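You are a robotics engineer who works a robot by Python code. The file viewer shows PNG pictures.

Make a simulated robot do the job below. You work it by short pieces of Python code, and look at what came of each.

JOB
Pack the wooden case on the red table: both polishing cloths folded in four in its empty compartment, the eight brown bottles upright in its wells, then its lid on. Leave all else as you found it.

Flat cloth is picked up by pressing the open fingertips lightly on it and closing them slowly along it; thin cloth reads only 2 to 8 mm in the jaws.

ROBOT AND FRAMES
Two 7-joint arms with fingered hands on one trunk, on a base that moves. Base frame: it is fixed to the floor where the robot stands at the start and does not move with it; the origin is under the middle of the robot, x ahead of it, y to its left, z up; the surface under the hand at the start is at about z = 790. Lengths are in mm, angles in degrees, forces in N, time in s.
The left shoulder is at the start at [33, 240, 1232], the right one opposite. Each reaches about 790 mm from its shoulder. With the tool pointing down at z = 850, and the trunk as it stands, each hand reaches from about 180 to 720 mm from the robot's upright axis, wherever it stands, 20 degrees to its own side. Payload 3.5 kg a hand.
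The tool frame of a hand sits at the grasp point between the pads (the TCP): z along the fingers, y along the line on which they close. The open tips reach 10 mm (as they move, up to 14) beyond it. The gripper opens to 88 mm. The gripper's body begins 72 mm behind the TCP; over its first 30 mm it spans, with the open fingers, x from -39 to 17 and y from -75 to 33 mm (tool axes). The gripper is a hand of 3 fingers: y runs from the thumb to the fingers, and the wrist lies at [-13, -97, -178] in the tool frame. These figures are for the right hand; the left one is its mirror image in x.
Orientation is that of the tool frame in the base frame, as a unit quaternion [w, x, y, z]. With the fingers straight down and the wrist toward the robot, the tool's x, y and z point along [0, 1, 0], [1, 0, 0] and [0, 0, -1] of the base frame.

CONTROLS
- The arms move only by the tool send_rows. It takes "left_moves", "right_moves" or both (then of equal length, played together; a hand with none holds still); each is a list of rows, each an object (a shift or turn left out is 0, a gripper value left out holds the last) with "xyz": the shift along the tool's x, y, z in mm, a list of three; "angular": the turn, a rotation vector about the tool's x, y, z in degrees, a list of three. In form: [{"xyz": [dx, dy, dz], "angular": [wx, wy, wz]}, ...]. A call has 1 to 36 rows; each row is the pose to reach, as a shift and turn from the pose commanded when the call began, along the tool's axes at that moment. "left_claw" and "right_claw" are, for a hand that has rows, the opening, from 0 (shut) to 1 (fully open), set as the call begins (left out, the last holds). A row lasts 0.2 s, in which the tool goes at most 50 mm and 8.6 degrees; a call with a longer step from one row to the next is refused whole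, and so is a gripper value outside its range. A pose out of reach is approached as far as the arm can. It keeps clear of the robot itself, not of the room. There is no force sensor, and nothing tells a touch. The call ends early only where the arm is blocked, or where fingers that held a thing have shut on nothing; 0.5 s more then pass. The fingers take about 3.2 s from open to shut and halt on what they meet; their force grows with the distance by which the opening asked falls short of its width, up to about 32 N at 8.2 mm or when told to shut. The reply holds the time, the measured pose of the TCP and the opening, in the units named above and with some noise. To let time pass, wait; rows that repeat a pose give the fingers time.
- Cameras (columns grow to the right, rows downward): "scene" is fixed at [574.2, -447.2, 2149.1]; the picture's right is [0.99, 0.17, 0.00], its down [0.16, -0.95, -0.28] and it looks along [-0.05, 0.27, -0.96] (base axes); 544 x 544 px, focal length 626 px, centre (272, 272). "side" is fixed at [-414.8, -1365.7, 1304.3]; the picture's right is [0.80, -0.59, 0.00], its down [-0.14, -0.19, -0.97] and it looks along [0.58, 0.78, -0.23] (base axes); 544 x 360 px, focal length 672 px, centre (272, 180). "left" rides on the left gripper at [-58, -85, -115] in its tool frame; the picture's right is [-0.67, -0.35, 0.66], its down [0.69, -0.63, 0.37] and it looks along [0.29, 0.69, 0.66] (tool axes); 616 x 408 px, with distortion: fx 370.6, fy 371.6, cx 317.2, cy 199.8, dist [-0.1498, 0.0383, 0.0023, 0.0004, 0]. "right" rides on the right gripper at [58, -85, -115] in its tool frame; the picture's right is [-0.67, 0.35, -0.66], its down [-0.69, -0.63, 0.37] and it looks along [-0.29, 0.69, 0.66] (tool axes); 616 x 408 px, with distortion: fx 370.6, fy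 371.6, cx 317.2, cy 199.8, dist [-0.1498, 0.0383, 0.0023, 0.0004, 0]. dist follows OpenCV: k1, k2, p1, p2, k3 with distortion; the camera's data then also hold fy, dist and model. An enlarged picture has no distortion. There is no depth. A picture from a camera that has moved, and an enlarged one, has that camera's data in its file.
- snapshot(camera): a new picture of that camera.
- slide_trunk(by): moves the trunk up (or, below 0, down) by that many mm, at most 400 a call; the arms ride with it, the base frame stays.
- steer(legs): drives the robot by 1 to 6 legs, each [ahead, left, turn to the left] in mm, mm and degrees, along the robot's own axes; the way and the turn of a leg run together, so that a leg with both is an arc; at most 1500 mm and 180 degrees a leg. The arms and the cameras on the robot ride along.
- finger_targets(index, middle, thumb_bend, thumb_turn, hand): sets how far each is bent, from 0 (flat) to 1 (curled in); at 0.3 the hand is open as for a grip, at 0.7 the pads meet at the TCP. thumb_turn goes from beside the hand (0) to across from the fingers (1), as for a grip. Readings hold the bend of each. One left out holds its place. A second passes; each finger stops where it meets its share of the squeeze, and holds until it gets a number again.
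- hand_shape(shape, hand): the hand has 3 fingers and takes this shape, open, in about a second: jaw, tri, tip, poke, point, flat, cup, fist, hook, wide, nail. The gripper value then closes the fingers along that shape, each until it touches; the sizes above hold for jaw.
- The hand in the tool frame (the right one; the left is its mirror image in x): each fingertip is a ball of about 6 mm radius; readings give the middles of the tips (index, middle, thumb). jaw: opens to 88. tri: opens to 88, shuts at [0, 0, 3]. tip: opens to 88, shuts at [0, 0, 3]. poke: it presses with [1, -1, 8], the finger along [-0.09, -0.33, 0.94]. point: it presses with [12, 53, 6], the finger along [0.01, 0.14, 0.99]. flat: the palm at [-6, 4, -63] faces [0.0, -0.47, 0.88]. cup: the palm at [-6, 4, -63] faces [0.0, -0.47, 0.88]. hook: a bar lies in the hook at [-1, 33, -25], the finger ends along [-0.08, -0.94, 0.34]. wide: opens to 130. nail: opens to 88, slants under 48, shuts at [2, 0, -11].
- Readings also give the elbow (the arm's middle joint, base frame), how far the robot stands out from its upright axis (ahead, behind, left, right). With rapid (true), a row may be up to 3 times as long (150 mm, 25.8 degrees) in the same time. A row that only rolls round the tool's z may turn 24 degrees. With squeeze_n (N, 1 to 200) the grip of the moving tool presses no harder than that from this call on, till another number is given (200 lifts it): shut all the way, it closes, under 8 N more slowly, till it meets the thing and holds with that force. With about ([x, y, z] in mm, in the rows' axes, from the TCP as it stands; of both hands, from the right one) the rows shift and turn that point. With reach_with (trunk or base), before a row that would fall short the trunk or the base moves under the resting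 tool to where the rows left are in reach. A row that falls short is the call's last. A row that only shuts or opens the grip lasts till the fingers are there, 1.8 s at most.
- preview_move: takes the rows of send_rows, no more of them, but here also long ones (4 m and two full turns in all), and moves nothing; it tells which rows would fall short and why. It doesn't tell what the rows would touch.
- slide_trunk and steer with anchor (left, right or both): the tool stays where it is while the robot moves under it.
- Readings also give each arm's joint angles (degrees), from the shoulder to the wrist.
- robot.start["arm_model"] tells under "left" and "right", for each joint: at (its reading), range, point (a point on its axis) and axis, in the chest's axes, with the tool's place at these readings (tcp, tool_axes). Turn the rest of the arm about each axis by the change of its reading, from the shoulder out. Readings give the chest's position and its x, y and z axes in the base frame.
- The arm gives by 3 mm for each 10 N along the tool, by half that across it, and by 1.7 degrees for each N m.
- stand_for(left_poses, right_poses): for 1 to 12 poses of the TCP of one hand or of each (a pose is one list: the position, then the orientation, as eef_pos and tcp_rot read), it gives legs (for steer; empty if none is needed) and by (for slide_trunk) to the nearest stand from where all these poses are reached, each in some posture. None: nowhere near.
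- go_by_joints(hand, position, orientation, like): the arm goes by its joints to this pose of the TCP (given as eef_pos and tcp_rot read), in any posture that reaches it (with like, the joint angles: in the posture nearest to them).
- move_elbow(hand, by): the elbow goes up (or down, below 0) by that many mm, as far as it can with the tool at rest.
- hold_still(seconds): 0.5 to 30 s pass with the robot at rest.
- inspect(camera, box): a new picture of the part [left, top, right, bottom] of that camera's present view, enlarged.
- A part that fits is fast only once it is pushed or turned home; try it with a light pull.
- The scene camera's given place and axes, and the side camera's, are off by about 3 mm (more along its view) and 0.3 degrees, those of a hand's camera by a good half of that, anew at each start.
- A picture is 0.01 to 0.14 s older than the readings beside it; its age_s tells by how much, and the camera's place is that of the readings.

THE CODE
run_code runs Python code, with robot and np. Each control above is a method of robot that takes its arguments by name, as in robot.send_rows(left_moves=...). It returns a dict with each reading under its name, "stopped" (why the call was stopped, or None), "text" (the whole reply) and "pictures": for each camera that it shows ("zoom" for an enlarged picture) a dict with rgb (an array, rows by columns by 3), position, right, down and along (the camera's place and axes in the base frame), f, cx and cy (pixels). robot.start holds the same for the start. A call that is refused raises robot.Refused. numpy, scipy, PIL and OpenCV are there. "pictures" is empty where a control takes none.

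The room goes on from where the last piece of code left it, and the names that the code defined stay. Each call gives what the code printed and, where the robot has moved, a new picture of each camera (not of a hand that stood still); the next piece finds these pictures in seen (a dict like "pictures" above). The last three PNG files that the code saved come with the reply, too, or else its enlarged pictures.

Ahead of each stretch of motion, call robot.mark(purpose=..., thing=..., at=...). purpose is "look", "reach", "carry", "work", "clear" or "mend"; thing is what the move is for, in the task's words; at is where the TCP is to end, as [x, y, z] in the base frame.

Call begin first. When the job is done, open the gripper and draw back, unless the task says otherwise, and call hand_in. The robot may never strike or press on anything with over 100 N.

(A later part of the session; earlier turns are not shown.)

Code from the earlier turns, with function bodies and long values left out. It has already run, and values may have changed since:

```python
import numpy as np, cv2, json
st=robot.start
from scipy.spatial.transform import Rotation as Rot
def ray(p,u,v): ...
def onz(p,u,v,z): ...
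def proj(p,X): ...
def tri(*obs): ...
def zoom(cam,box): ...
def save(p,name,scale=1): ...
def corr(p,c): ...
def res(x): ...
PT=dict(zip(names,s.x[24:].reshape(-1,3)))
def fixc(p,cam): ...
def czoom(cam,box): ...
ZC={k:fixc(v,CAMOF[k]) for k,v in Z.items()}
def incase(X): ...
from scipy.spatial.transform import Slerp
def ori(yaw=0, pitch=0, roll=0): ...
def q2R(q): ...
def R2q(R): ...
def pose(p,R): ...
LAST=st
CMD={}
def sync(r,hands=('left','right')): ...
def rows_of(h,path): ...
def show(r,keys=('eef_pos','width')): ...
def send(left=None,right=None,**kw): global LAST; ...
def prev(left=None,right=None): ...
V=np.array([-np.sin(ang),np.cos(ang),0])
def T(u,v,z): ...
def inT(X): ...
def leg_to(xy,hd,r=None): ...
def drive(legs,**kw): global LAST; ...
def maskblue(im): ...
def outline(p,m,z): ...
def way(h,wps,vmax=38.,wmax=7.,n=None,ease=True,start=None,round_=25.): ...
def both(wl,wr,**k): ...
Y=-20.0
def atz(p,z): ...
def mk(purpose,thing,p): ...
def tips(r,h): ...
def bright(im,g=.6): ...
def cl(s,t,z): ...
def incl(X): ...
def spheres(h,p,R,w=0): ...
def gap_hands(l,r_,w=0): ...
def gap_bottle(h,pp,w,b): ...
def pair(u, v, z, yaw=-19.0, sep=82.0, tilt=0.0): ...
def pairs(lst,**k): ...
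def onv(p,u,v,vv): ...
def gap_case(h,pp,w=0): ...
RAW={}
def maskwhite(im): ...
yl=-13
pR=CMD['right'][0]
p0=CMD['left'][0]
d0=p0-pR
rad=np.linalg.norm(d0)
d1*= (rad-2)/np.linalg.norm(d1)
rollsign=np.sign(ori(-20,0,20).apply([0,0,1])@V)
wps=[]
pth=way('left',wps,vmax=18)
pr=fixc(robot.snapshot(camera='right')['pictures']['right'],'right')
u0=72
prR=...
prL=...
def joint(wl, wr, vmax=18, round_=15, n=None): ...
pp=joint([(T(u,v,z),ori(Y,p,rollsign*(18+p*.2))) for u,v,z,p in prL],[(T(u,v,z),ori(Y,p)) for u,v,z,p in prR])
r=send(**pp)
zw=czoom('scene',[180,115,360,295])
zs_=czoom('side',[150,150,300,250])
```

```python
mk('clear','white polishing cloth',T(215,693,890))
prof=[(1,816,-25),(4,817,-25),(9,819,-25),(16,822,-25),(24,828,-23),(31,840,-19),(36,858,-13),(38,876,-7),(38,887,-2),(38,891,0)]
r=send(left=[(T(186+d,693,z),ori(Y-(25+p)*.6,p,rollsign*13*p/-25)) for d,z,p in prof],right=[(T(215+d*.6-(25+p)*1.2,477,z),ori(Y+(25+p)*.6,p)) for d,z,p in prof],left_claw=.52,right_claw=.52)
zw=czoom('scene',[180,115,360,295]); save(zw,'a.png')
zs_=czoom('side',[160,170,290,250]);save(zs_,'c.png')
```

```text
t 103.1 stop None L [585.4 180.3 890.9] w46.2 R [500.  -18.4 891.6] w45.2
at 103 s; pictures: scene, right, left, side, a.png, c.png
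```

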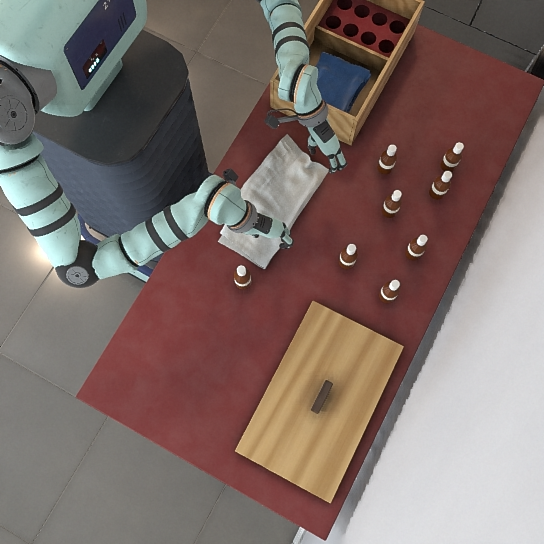

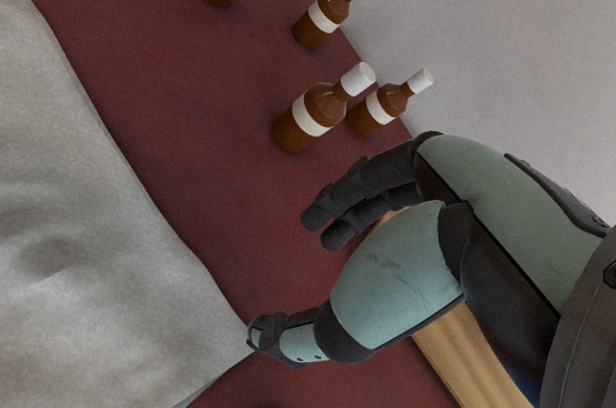

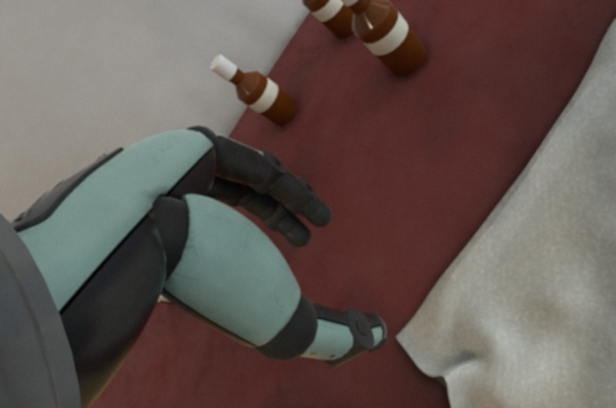

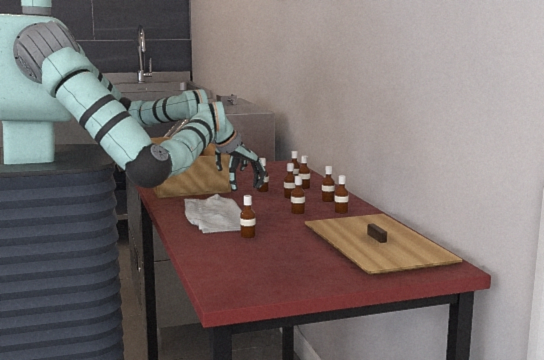

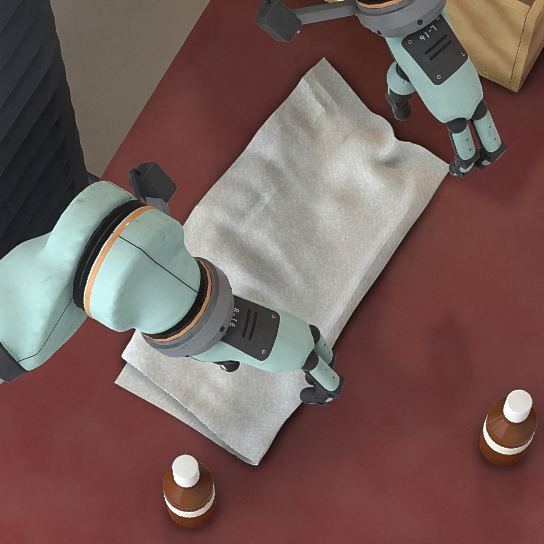

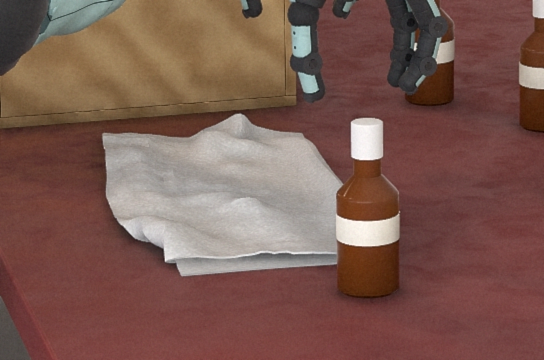

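```python
for n,q in dict(nl=(324,58),fl=(449,166),fr=(257,465),nr_bot=(115,382),nr_top=(122,356),nmid=(225,170),nmid2=(185,222),fmid=(375,285),fmid2=(340,335),bump=(392,125)).items(): print(n,inT(onz(zw,*q,794)))
save(zoom('scene',[255,125,345,215]),'a.png')
save(bright(zoom('left',[380,240,616,408])['rgb'],.8),'b.png')
save(zoom('side',[178,186,248,236]),'c.png')
```

```text
nl [104.2 758.7 794. ]
fl [233.9 722.5 794. ]
fr [218.4 437.8 794. ]
nr_bot [ 93.1 444.1 794. ]
nr_top [ 87.4 464.7 794. ]
nmid [ 81.9 636.4 794. ]
nmid2 [ 75.8 583.2 794. ]
fmid [229.2 606.9 794. ]
fmid2 [224.6 558.2 794. ]
bump [178.6 732.6 794. ]
at 103 s; pictures: a.png, b.png, c.png
```

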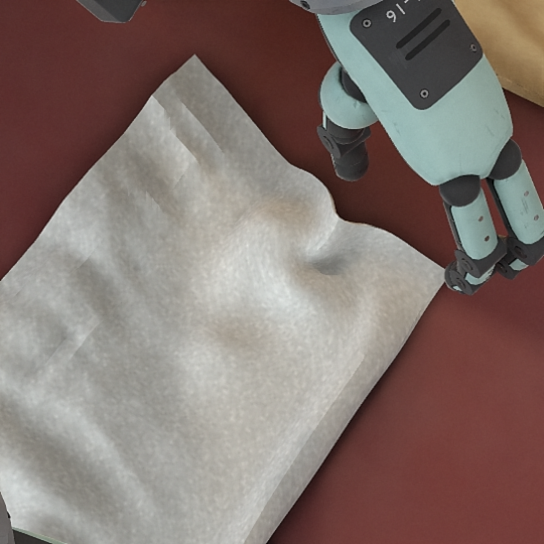

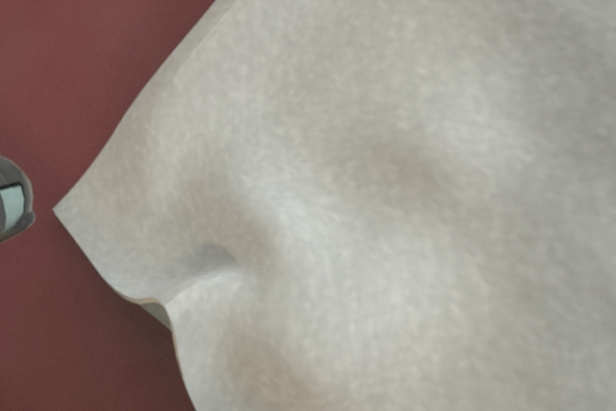

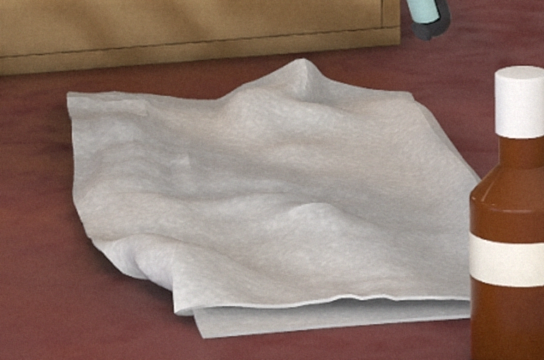

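```python
yw=-25.; cu,cv=157,589.5
(pl_,RL),(pr_,RR)=pair(cu,cv,800,yw,84)
mk('reach','white polishing cloth: second fold',pl_)
pp=joint([(T(210,645,888),ori(yw-55)),(atz(pl_,865)+V*10,ori(yw-88)),(atz(pl_,835),RL),(atz(pl_,806),RL)],[(T(140,530,888),ori(yw+60)),(atz(pr_,865)-V*10,ori(yw+88)),(atz(pr_,835),RR),(atz(pr_,806),RR)],vmax=32)
pp['left']+=[(atz(pl_,802.5),RL),(atz(pl_,800.5),RL)];pp['right']+=[(atz(pr_,802.5),RR),(atz(pr_,800.5),RR)]
print([round(gap_hands(a,b,50)) for a,b in zip(pp['left'],pp['right'])],min(gap_case('left',a,50) for a in pp['left']),min(gap_bottle('right',a,50,PT['H']) for a in pp['right']))
print(prev(**pp).split('\n')[:2])
r=send(**pp,left_claw=.57,right_claw=.57)
for h in ('left','right'): print(CMD[h][0],r[h+'_fingertips'],tips(r,h)[:,2])
save(zoom('side',[170,180,270,246]),'c.png')
```

```text
[102, 110, 88, 69, 54, 43, 31, 24, 28, 27, 28, 29, 25, 23, 23, 23, 23] 96.91525197508216 65.88607997522182
['every row is in reach', 'left fingertips at the last pose, as now bent (base frame): [[510.0, 62.0, 797.0], [524.0, 56.0, 797.0], [540.0, 114.0, 797.0]]']
t 106.7 stop None L [526.8  85.9 800.9] w50.5 R [450.6 121.7 801.5] w49.5
[526.5  85.5 800.5] [[-4.8, 31.1, 3.4], [9.9, 31.3, 3.0], [0.5, -31.9, 3.1]] [797.6 798.  797.7]
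[450.3 121.  800.5] [[5.1, 31.9, 4.0], [-10.1, 30.5, 2.9], [0.3, -32.4, 2.8]] [797.4 798.6 798.7]
at 107 s; pictures: scene, right, left, side, c.png
```

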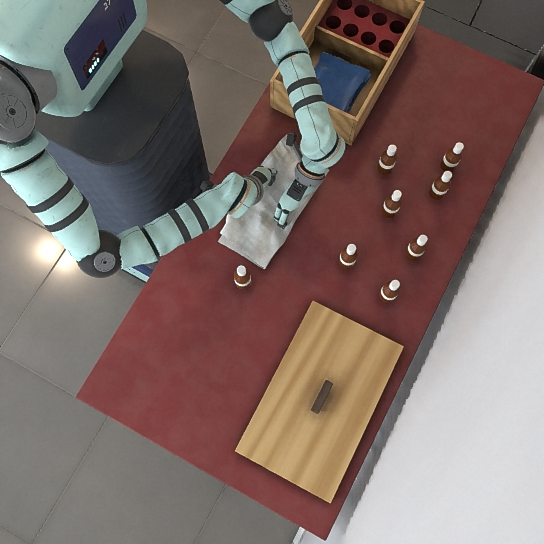

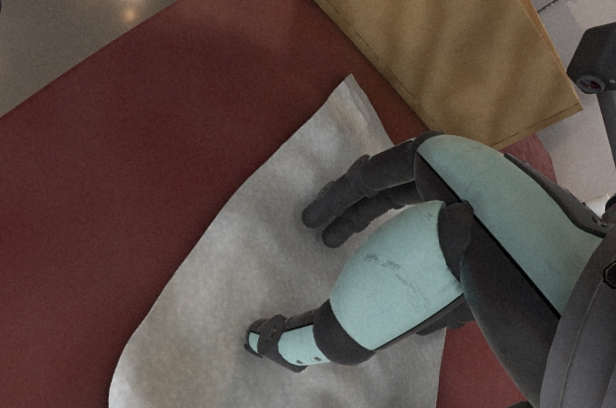

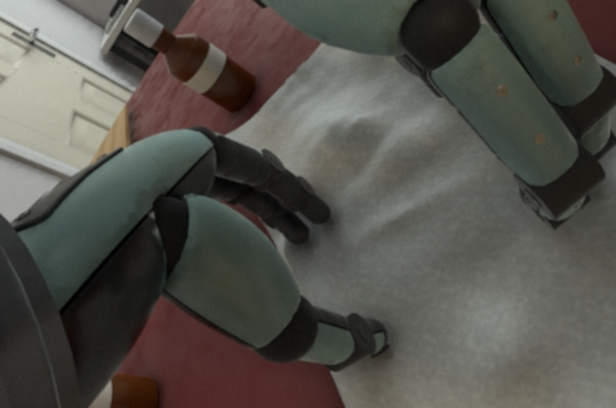

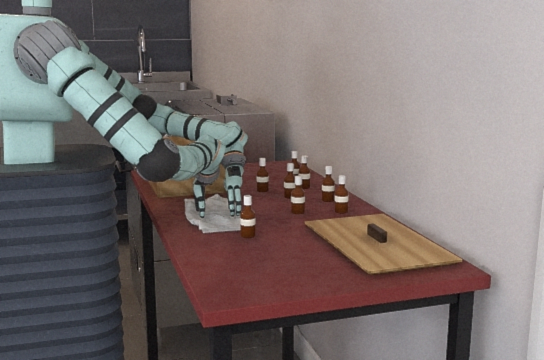

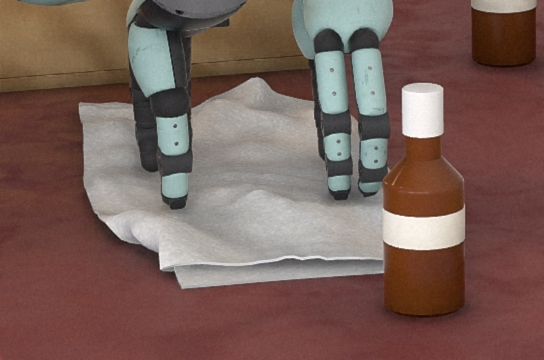

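```python
mk('work','white polishing cloth: pinch the middle of the strip',pl_)
r=send(left=[(atz(pl_,800.2),RL)]*2,right=[(atz(pr_,800.5),RR)]*2,left_claw=0,right_claw=0,squeeze_n=7)
for h in ('left','right'): print(CMD[h][0],r[h+'_fingertips'],tips(r,h)[:,2])
save(zoom('side',[170,180,270,246]),'a.png');save(bright(zoom('right',[130,130,390,380])['rgb'],.8),'b.png');save(bright(zoom('left',[230,100,520,380])['rgb'],.8),'c.png')
```

```text
t 109.7 stop None L [526.6  86.  802.7] w0.0 R [451.  121.7 802.3] w0.0
[526.5  85.5 800.2] [[-5.9, 3.2, 4.8], [10.4, 2.8, 3.7], [-0.9, -11.2, 4.5]] [797.9 799.  798.2]
[450.3 121.  800.5] [[4.9, 1.0, 1.9], [-9.7, 1.8, 4.2], [0.4, -12.9, 3.3]] [800.4 798.1 799. ]
at 110 s; pictures: scene, right, left, side, a.png, b.png, c.png
```

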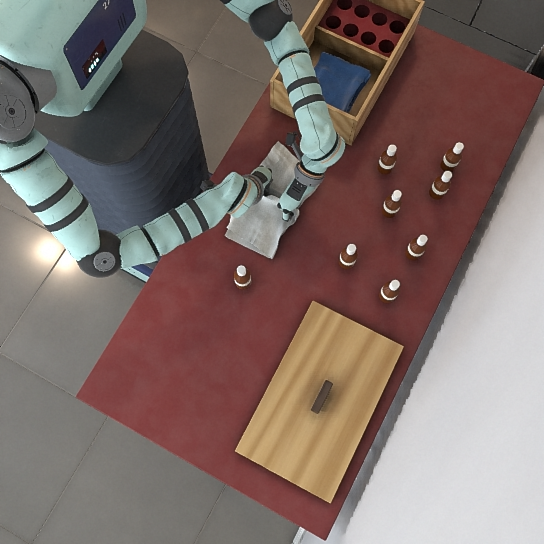

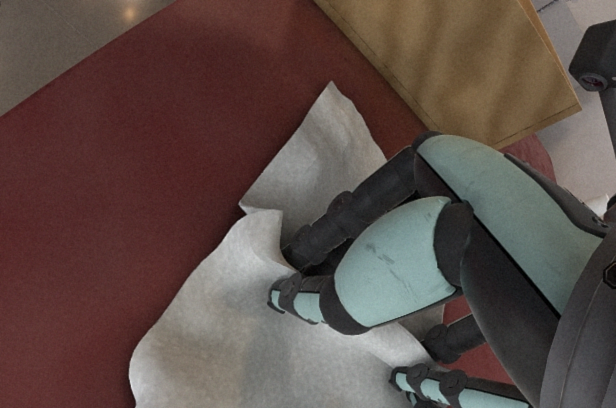

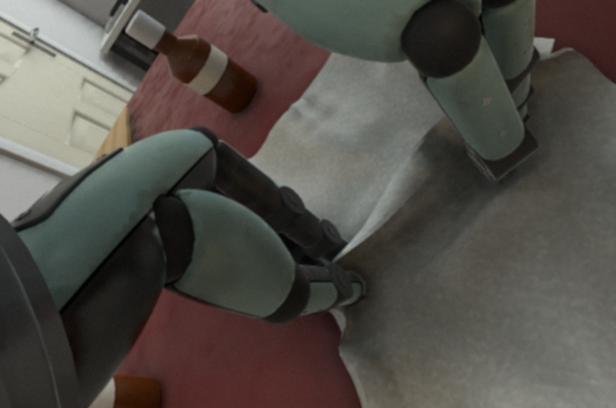

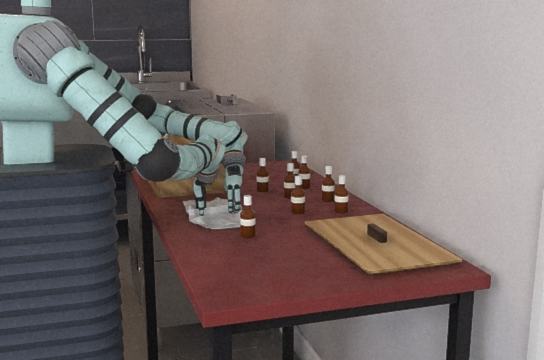

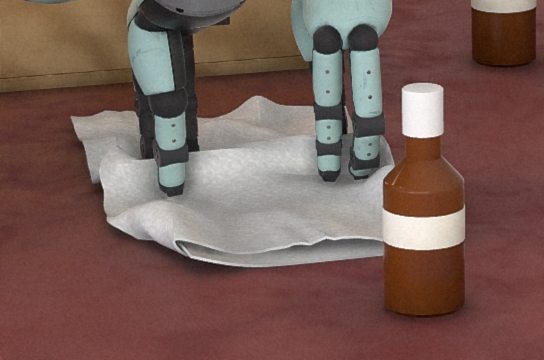

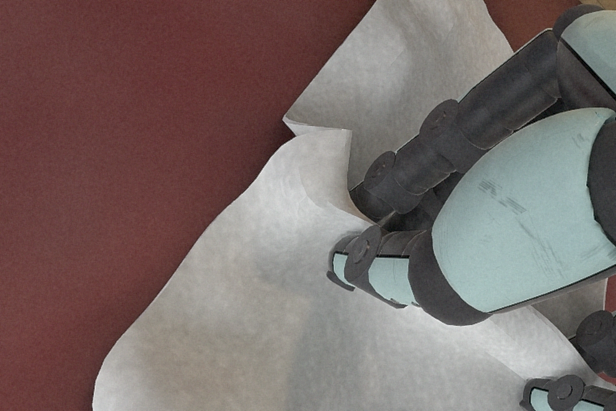

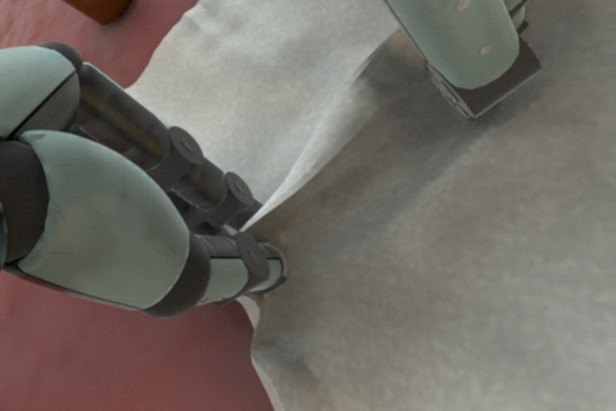

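```python
mk('carry','white polishing cloth',pair(142,570,1075)[0][0])
P_=[pair(cu,cv,z,yw,83.5) for z in (805,815,832,852,872,888)]
r=send(left=[p[0] for p in P_],right=[p[1] for p in P_],squeeze_n=9)
for h in ('left','right'): print(r[h+'_fingertips'])
save(zoom('side',[160,150,290,246]),'a.png');save(bright(zoom('right',[30,100,390,408])['rgb'],.8),'b.png')
```

```text
t 111.5 stop None L [526.8  87.  888.2] w0.0 R [450.9 121.7 888.5] w0.0
[[-6.0, 2.2, 3.3], [10.4, 2.8, 3.7], [-0.2, -9.8, 3.9]]
[[7.5, -0.3, 3.1], [-9.3, 1.9, 5.0], [0.4, -12.9, 3.3]]
at 112 s; pictures: scene, right, left, side, a.png, b.png
```

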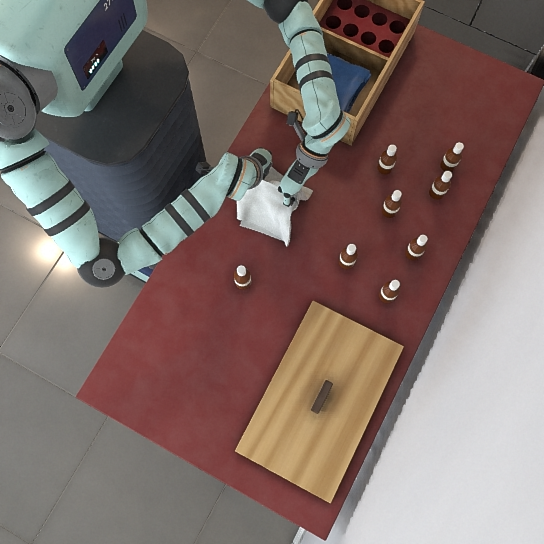

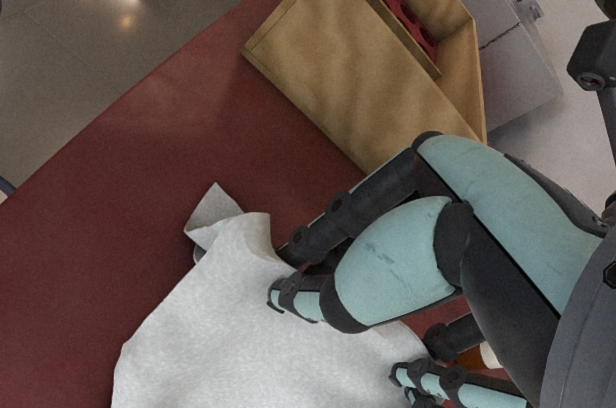

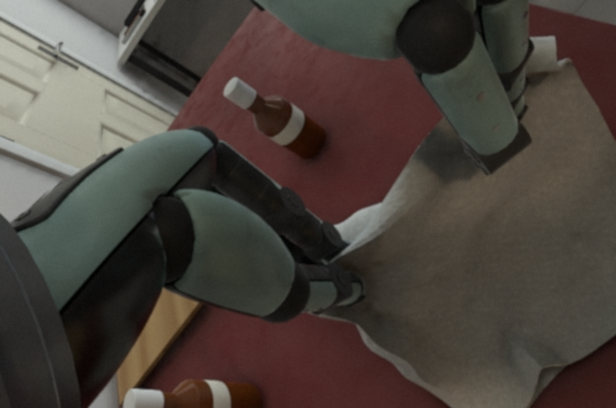

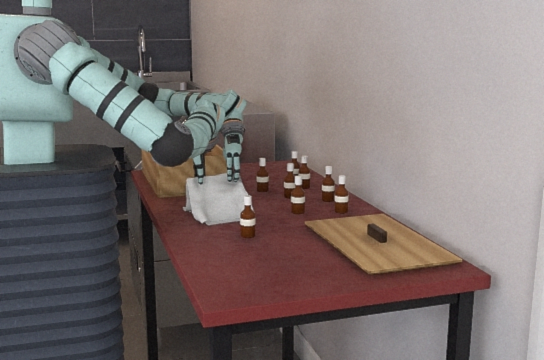

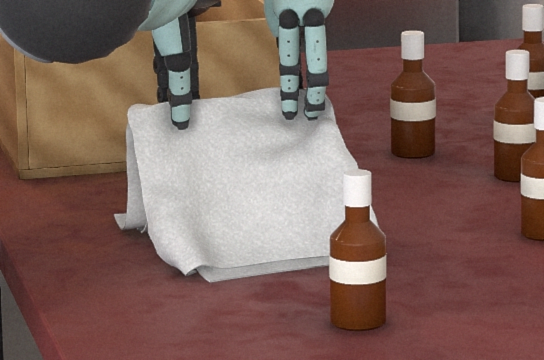

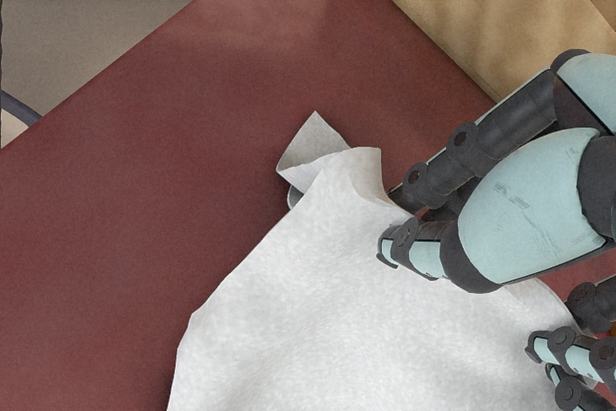

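```python
def standinfo(**k):
    s=robot.stand_for(**k); t=s['text'] if isinstance(s,dict) else str(s)
    return s
def yaw_to(h,X,stand):
    sh=T(stand[0]+33,stand[1]+(240 if h=='left' else -240),0); d=X-sh; return np.degrees(np.arctan2(d[1],d[0]))
stand=(-200,830)
Lp=[pose(atz(PT[k],885),ori(yaw_to('left',PT[k],stand))) for k in 'ABCD']+[pose(T(u,1113,893),ori(-19-80)) for u in (72,216)]
Rp=[pose(atz(PT[k],885),ori(yaw_to('right',PT[k],stand))) for k in 'EFGH']+[pose(T(u,1052,893),ori(-19+80)) for u in (72,216)]
s=robot.stand_for(left_poses=Lp,right_poses=Rp); print({k:v for k,v in s.items() if k in('legs','by','text')})
am=st['arm_model']
def fk(h,q):
    m=am[h];R=Rot.identity();t=np.zeros(3);pts=[]
    for i in range(7):
        p=R.apply(m['point'][i])+t;a=R.apply(m['axis'][i]);pts.append(p)
        Ri=Rot.from_rotvec(a/np.linalg.norm(a)*np.radians(q[i]-m['at'][i]));R=Ri*R;t=Ri.apply(t-p)+p
    return R.apply(m['tcp'])+t,R*Rot.from_matrix(np.array(m['tool_axes']).T),np.array(pts)
def chest(r): return np.array(r['chest position']),Rot.from_matrix(np.array(r['chest axes']).T)
cp,cR=chest(LAST)
for h in ('left','right'):
    p,R,pts=fk(h,LAST[h+'_joint angles']);print(cp+cR.apply(p),LAST[h+'_eef_pos'],np.linalg.norm(pts[1]-pts[3]),np.linalg.norm(pts[3]-pts[5]))
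print(LAST['trunk travel left (down, up)'],inT(cp))
```

```text
{'text': 'legs: None\nby: None', 'legs': None, 'by': None}
[525.2  86.9 890.4] [526.8, 87.0, 888.2] 302.5318647474429 287.37363281729176
[449.7 122.7 890.7] [450.9, 121.7, 888.5] 302.48008394604506 287.33848305301024
[-308.0, 147.0] [-281.7  585.4 1231.6]
at 112 s; pictures: scene, side
```

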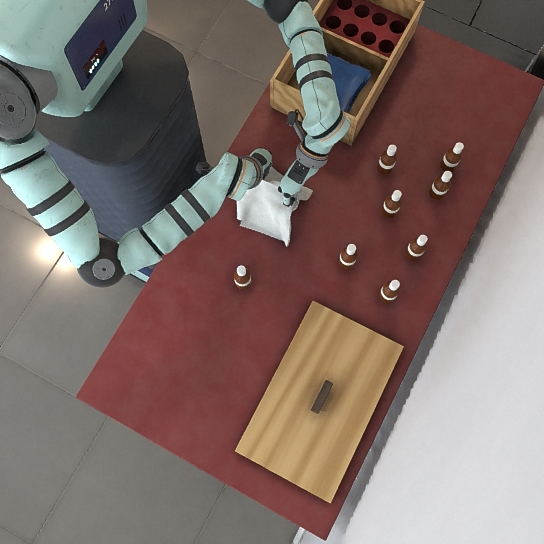

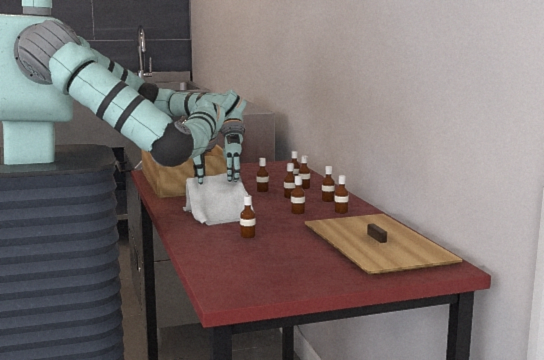

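```python
pp=pairs([(155,589,950,-24,83.5),(146,592,1080,-19.6,83.5)],vmax=26)
r=send(**pp)
zs_=czoom('side',[150,100,300,240]);save(zs_,'a.png')
pl=fixc(robot.snapshot(camera='left')['pictures']['left'],'left')
print([r[h+'_fingertips'] for h in ('left','right')])
m=maskwhite(zs_['rgb'])
```

```text
t 113.9 stop None L [ 518.5   96.8 1080.4] w0.0 R [ 439.9  123.7 1079.9] w0.0
[[[-6.0, 2.2, 3.3], [10.4, 2.8, 3.7], [-0.2, -9.8, 3.9]], [[7.5, -0.3, 3.1], [-9.3, 1.9, 5.0], [0.4, -12.9, 3.3]]]
at 115 s; pictures: scene, right, left, side, a.png
```

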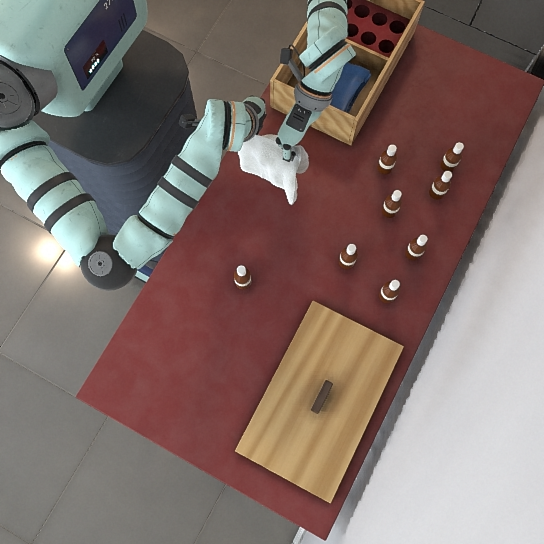

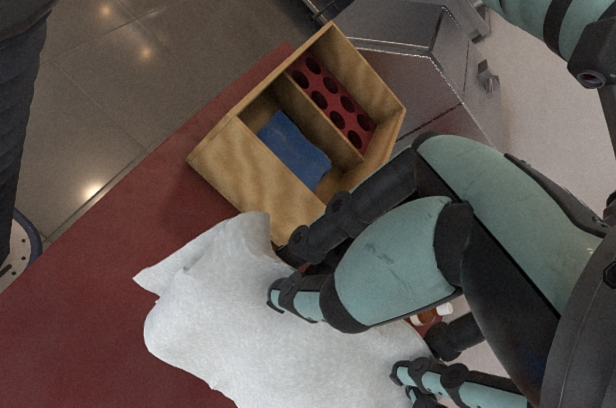

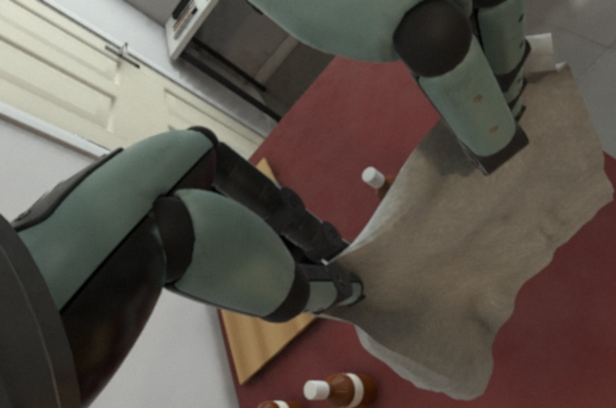

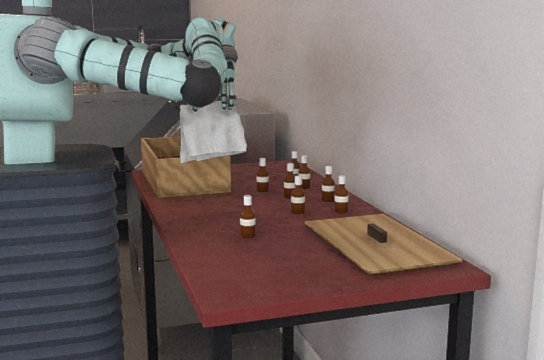

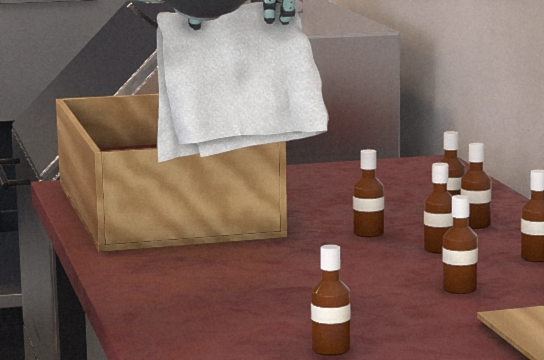

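```python
zw=czoom('scene',[220,110,330,220]);save(zw,'a.png')
pr=fixc(seen['right'],'right')
RAW['rc2']=zoom('right',[170,10,420,240])
print('low corner',inT(tri((zs_,161,162),(pr,132,280))[0]),tri((zs_,161,162),(pr,132,280))[1])
X,e=tri((zs_,327,130),(fixc(seen['scene'],'scene'),293,203));print('flare',inT(X),e)
low=inT(tri((zs_,161,162),(pr,132,280))[0])[2]
if low>912:
    mk('carry','white polishing cloth',pair(146,890,1080)[0][0])
    leg=leg_to(T(-271,872,0),-19.2);print(leg)
    r=drive([leg])
    print(inT(r['left_eef_pos']),inT(r['right_eef_pos']))
    zs_=czoom('side',[110,90,270,230]);save(zs_,'b.png')
    zb=czoom('scene',[250,0,410,160]); save(zb,'c.png')
```

```text
low corner [ 68.5 597.3 933.8] [1.3, 1.3]
flare [228.  542.5 968.1] [0.4, 0.4]
[-0.734521864177787, 289.29936600186966, 0.40000000000000213]
t 117.0 stop None L [ 613.7  369.2 1080.1] w0.0 R [ 535.   397.  1080.2] w0.0
[181.4, 513.9, -19.4] [-267.   877.8    0. ]
[ 188.9  881.7 1080.1] [ 105.4  882.4 1080.2]
at 118 s; pictures: scene, right, left, side, a.png, b.png, c.png
```

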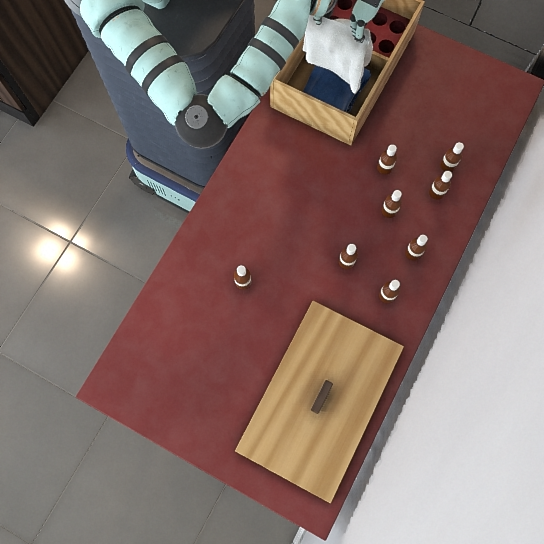

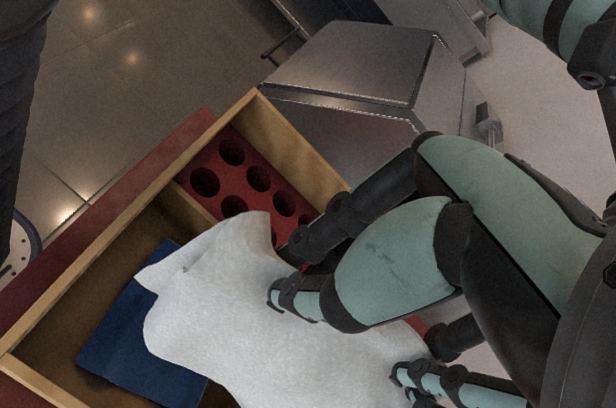

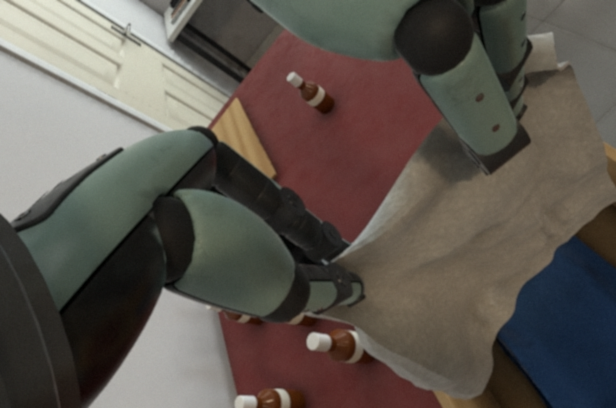

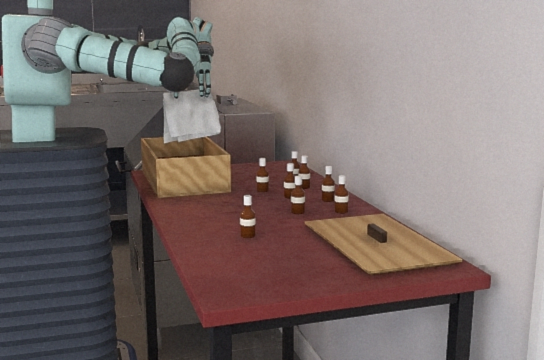

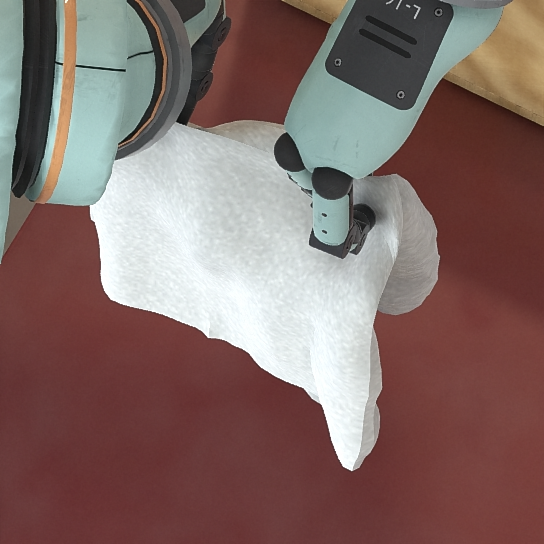

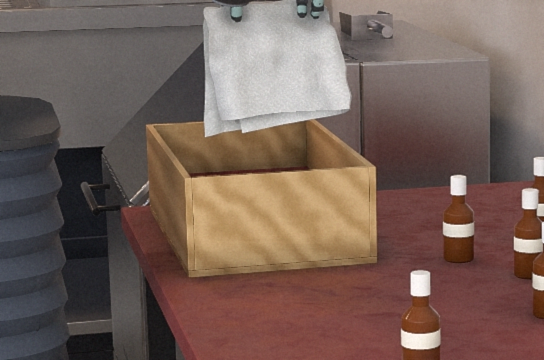

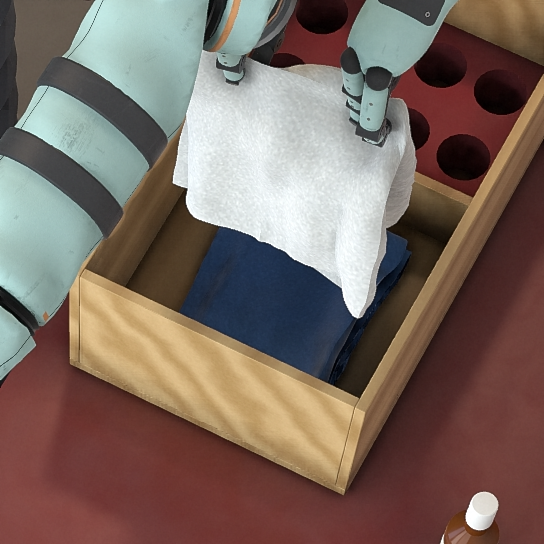

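```python
P_=[pair(141,v,z,-19,83.5) for v,z in [(882,1008),(846,963),(849,946),(885,930),(923,900),(951,864),(968,831)]]
pp=joint([p[0] for p in P_],[p[1] for p in P_],vmax=18)
print(min(gap_case('left',a,0) for a in pp['left']),min(gap_case('right',a,0) for a in pp['right']),prev(**pp).split('\n')[0])
mk('carry','white polishing cloth',pp['left'][-1][0])
r=send(**pp)
zb=czoom('scene',[250,0,410,160]); save(bright(zb['rgb'],.8),'b.png')
save(bright(robot.snapshot(camera='left')['pictures']['left']['rgb'],.6),'a.png')
```

```text
18.600699292150093 6.341358572652332 every row is in reach
t 125.0 stop None L [636.9 455.2 830.4] w0.0 R [558.2 482.8 830.6] w0.0
at 125 s; pictures: scene, right, left, side, b.png, a.png
```

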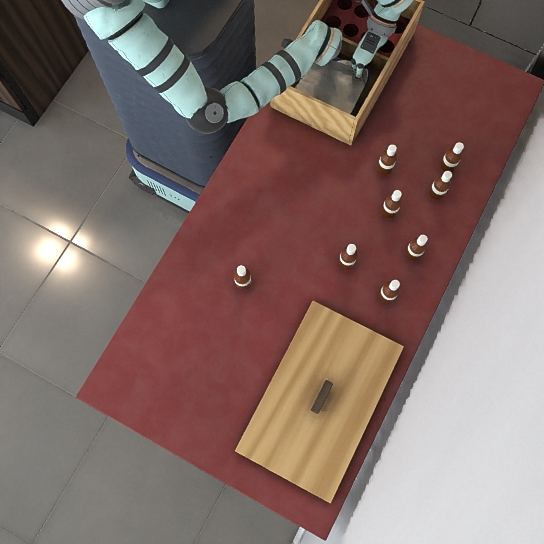

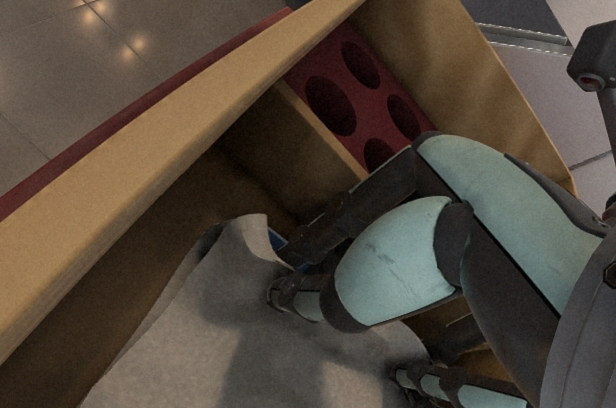

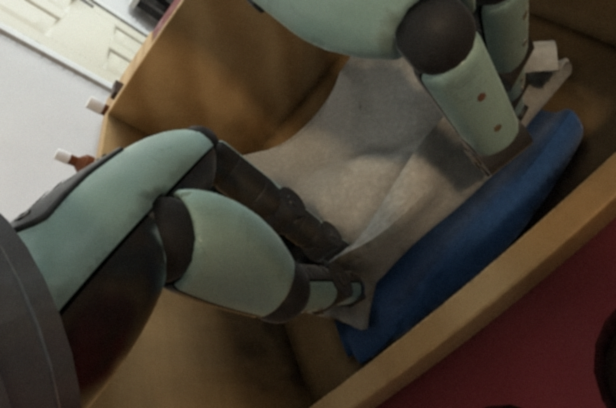

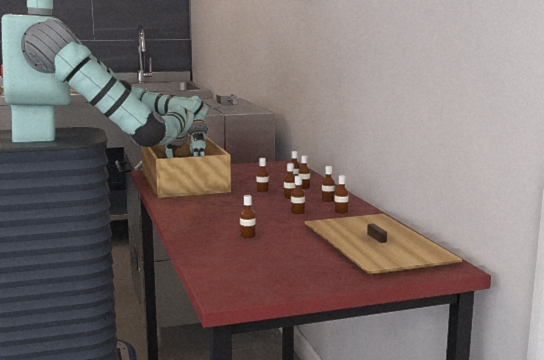

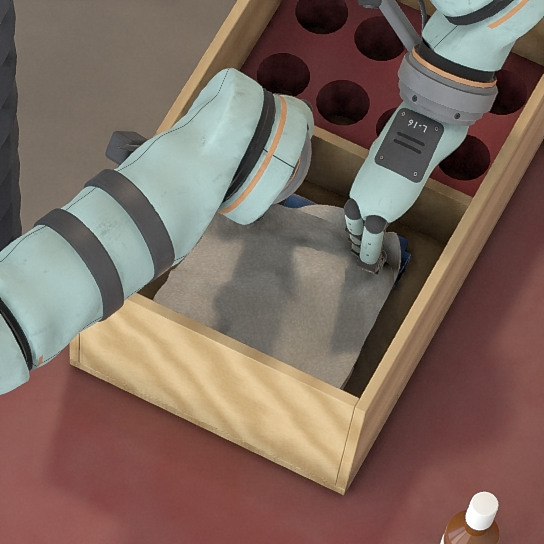

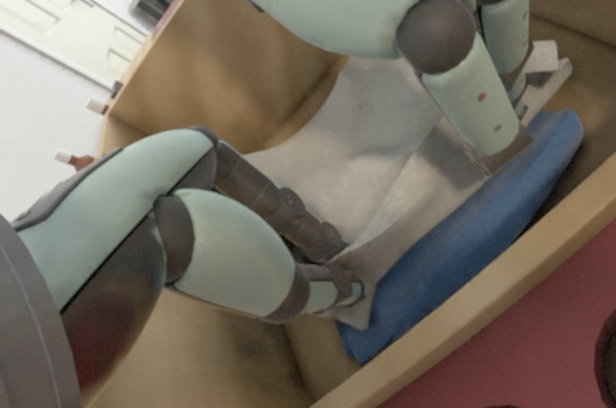

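```python
mk('clear','white polishing cloth',pair(141,968,955)[0][0])
P_=[pair(141,v,z,-19,83.5) for v,z in [(968,831),(967,832),(967,836),(968,845),(970,862),(972,888),(972,916),(972,940),(972,955)]]
r=send(left=[p[0] for p in P_],right=[p[1] for p in P_],left_claw=.22,right_claw=.22)
zb=czoom('scene',[250,0,410,160]); save(bright(zb['rgb'],.7),'b.png')
RAW['lc3']=robot.snapshot(camera='left')['pictures']['left'];RAW['rc3']=robot.snapshot(camera='right')['pictures']['right']
save(bright(zoom('left',[330,80,616,408])['rgb'],.6),'a.png');save(bright(zoom('right',[30,180,330,408])['rgb'],.6),'c.png')
```

```text
t 128.5 stop None L [638.7 460.2 954.2] w20.5 R [559.3 487.  954.6] w21.4
at 128 s; pictures: scene, right, left, side, b.png, a.png, c.png
```

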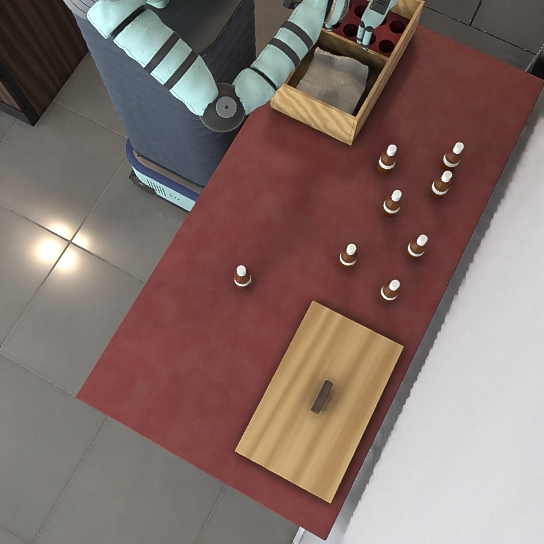

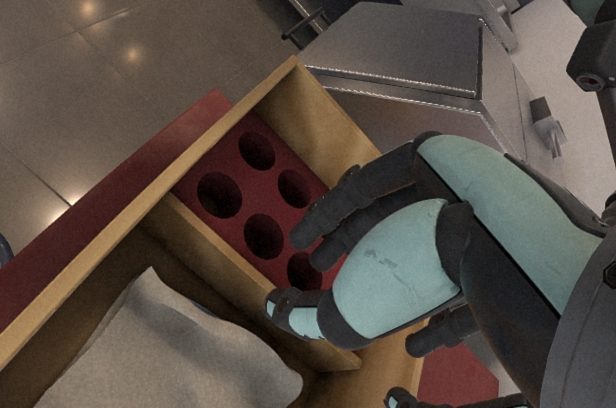

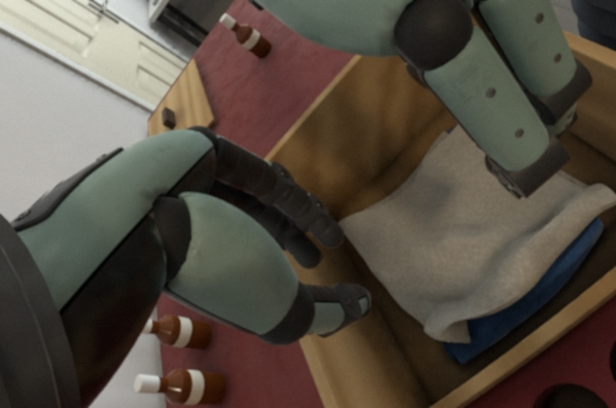

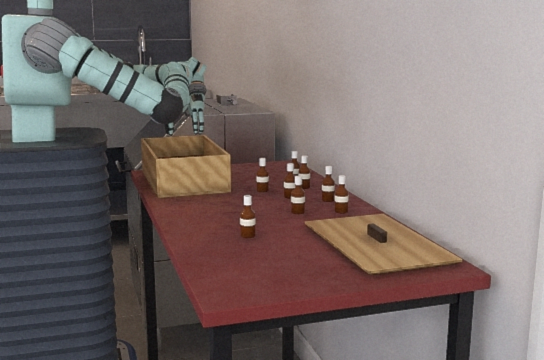

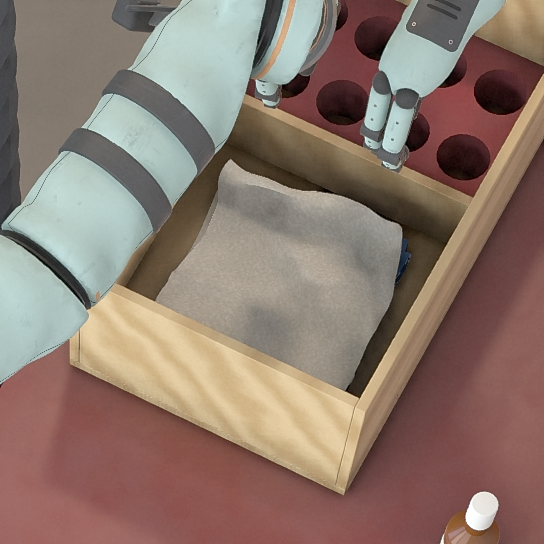

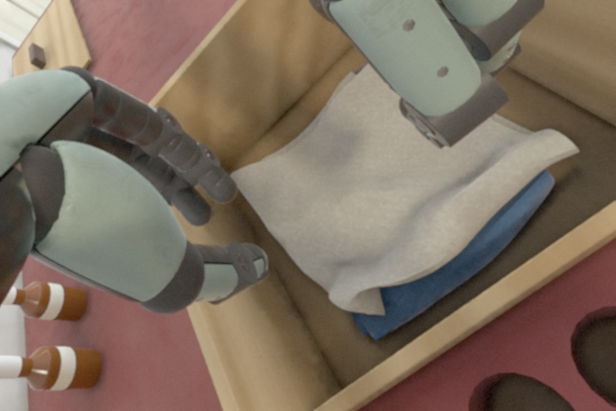

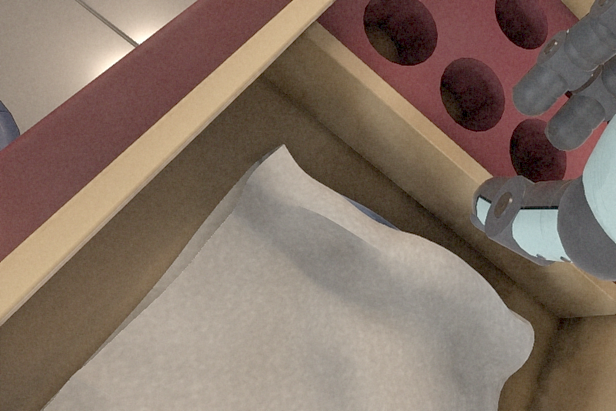

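```python
zl=czoom('left',[330,80,616,408]);zr=czoom('right',[30,180,330,408])
X,e=tri((zb,231,160),(zr,284,146),(zl,580,152));print('ridge corner',inT(X),e)
RAW['rc3z']=zoom('right',[170,110,340,300]);RAW['lc3z']=zoom('left',[500,330,616,408])
def fitcirc(Q):
    A=np.c_[2*Q,np.ones(len(Q))];s=np.linalg.lstsq(A,(Q**2).sum(1),rcond=None)[0];c=s[:2];r=np.sqrt(s[2]+c@c);return c,r
def well_edges(p,c0,z,rad=20.3,n=48):
    # radial search for the dark->red edge round an approximate centre
    im=cv2.GaussianBlur(p['rgb'][...,0].astype(np.float32),(0,0),1.0);H,W=im.shape;out=[]
    rs=np.arange(rad-7,rad+6,.1)
    for a in np.linspace(0,2*np.pi,n,endpoint=False):
        Xs=np.c_[c0[0]+rs*np.cos(a),c0[1]+rs*np.sin(a),np.full(len(rs),z)];uv=proj(p,Xs)-.5
        if uv.min()<1 or uv[:,0].max()>W-2 or uv[:,1].max()>H-2: continue
        v=cv2.remap(im,uv[:,0].astype(np.float32)[None],uv[:,1].astype(np.float32)[None],cv2.INTER_LINEAR)[0]
        g=np.gradient(np.log(v+8));k=np.argmax(g[3:-3])+3
        if v[min(k+15,len(v)-1)]>1.25*v[max(k-15,0)] and v[min(k+15,len(v)-1)]<170: out.append(uv[k]+.5)
    return np.array(out)
def circ(p,uv,z):
    Q=np.array([onz(p,u,v,z)[:2] for u,v in uv]);keep=np.ones(len(Q),bool)
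    for it in range(6):
        c,r=fitcirc(Q[keep]);d=np.abs(np.linalg.norm(Q-c,axis=1)-r);keep=d<max(.5,np.percentile(d,70) if it<4 else .6)
    return c,r,keep.sum()
W0={(i,j):T(72+48*i,1053+61*j,844) for i in range(4) for j in range(2)}
views={'scene':ZC['case2'],'r0':ZC['r_case'],'rc1':fixc(RAW['rc1'],'right'),'rc3':fixc(RAW['rc3z'],'right'),'rc2':fixc(RAW['rc2'],'right')}
E={}
for n,p in views.items():
    for k,c0 in W0.items():
        uv=well_edges(p,c0,844)
        if len(uv)>30:
            c,r_,m=circ(p,uv,844); uv=well_edges(p,c,844)
            if len(uv)<30: continue
            c,r_,m=circ(p,uv,844)
            if m>26: E[n,k]=uv
for z in (840,844,848):
    print('z',z)
    for k in W0: print(k,' '.join(f"{n}:{inT(circ(views[n],E[n,k],z)[0])[:2]} r{circ(views[n],E[n,k],z)[1]:.1f}" for n in views if (n,k) in E))
```

```text
ridge corner [ 64.8 988.4 825.8] [1.6, 0.3, 1.5]
z 840
(0, 0) scene:[  71.  1059.3] r18.8 r0:[  68.4 1061. ] r18.9 rc1:[  68. 1061.] r18.9 rc3:[  68.  1060.8] r19.0 rc2:[  68.9 1060.9] r18.0
(0, 1) r0:[  68.3 1123.4] r18.9 rc1:[  68.1 1123.1] r18.9 rc3:[  68.  1122.8] r18.9 rc2:[  68.9 1123.5] r18.3
(1, 0) scene:[ 119.  1059.4] r18.7 r0:[ 116.4 1061.2] r18.8 rc1:[ 116. 1061.] r18.9 rc3:[ 115.9 1060.9] r19.0 rc2:[ 117.  1060.9] r18.3
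(1, 1) scene:[ 119.1 1121.3] r18.8 r0:[ 116.4 1123.4] r18.9 rc1:[ 116.1 1123.2] r18.9 rc2:[ 117.2 1124.3] r18.5
(2, 0) scene:[ 167.  1059.4] r18.8 rc2:[ 165.3 1061. ] r18.2
(2, 1) scene:[ 166.9 1121.4] r18.8 rc2:[ 165.4 1124. ] r18.5
(3, 0) scene:[ 214.9 1059.4] r18.7 rc2:[ 213.5 1061.5] r17.8
(3, 1) scene:[ 214.9 1121.4] r18.8
z 844
(0, 0) scene:[  72.1 1056.4] r18.7 r0:[  68. 1058.] r18.7 rc1:[  67.5 1057.7] r18.6 rc3:[  67.5 1057.9] r18.7 rc2:[  68.6 1054.7] r17.8
(0, 1) r0:[  68.  1119.7] r18.7 rc1:[  67.6 1118.6] r18.5 rc3:[  67.5 1118.8] r18.6 rc2:[  68.7 1116.6] r18.1
(1, 0) scene:[ 120.  1056.5] r18.7 r0:[ 115.5 1058.2] r18.6 rc1:[ 114.7 1057.7] r18.5 rc3:[ 114.6 1057.9] r18.7 rc2:[ 116.2 1054.7] r18.1
(1, 1) scene:[ 120.  1118.2] r18.7 r0:[ 115.5 1119.7] r18.6 rc1:[ 114.8 1118.7] r18.6 rc2:[ 116.4 1117.4] r18.3
(2, 0) scene:[ 167.7 1056.5] r18.7 rc2:[ 164.  1054.9] r18.0
(2, 1) scene:[ 167.7 1118.2] r18.7 rc2:[ 164.1 1117.1] r18.3
(3, 0) scene:[ 215.6 1056.5] r18.7 rc2:[ 211.7 1055.3] r17.6
(3, 1) scene:[ 215.5 1118.2] r18.7
z 848
(0, 0) scene:[  73.2 1053.4] r18.7 r0:[  67.7 1055. ] r18.4 rc1:[  67.  1054.3] r18.3 rc3:[  67.1 1054.9] r18.4 rc2:[  68.3 1048.5] r17.6
(0, 1) r0:[  67.7 1115.9] r18.4 rc1:[  67.1 1114.2] r18.2 rc3:[  67.  1114.8] r18.2 rc2:[  68.4 1109.8] r17.9
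(1, 0) scene:[ 120.9 1053.5] r18.6 r0:[ 114.6 1055.2] r18.4 rc1:[ 113.4 1054.3] r18.2 rc3:[ 113.3 1055. ] r18.3 rc2:[ 115.3 1048.5] r17.9
(1, 1) scene:[ 120.9 1115. ] r18.7 r0:[ 114.7 1116. ] r18.4 rc1:[ 113.4 1114.3] r18.2 rc2:[ 115.6 1110.5] r18.1
(2, 0) scene:[ 168.5 1053.5] r18.6 rc2:[ 162.6 1048.7] r17.8
(2, 1) scene:[ 168.4 1115.1] r18.7 rc2:[ 162.7 1110.2] r18.0
(3, 0) scene:[ 216.2 1053.5] r18.6 rc2:[ 209.7 1049.1] r17.3
(3, 1) scene:[ 216.2 1115.1] r18.6
at 128 s; pictures: 254_zoom.png, 255_zoom.png, 256_zoom.png
```

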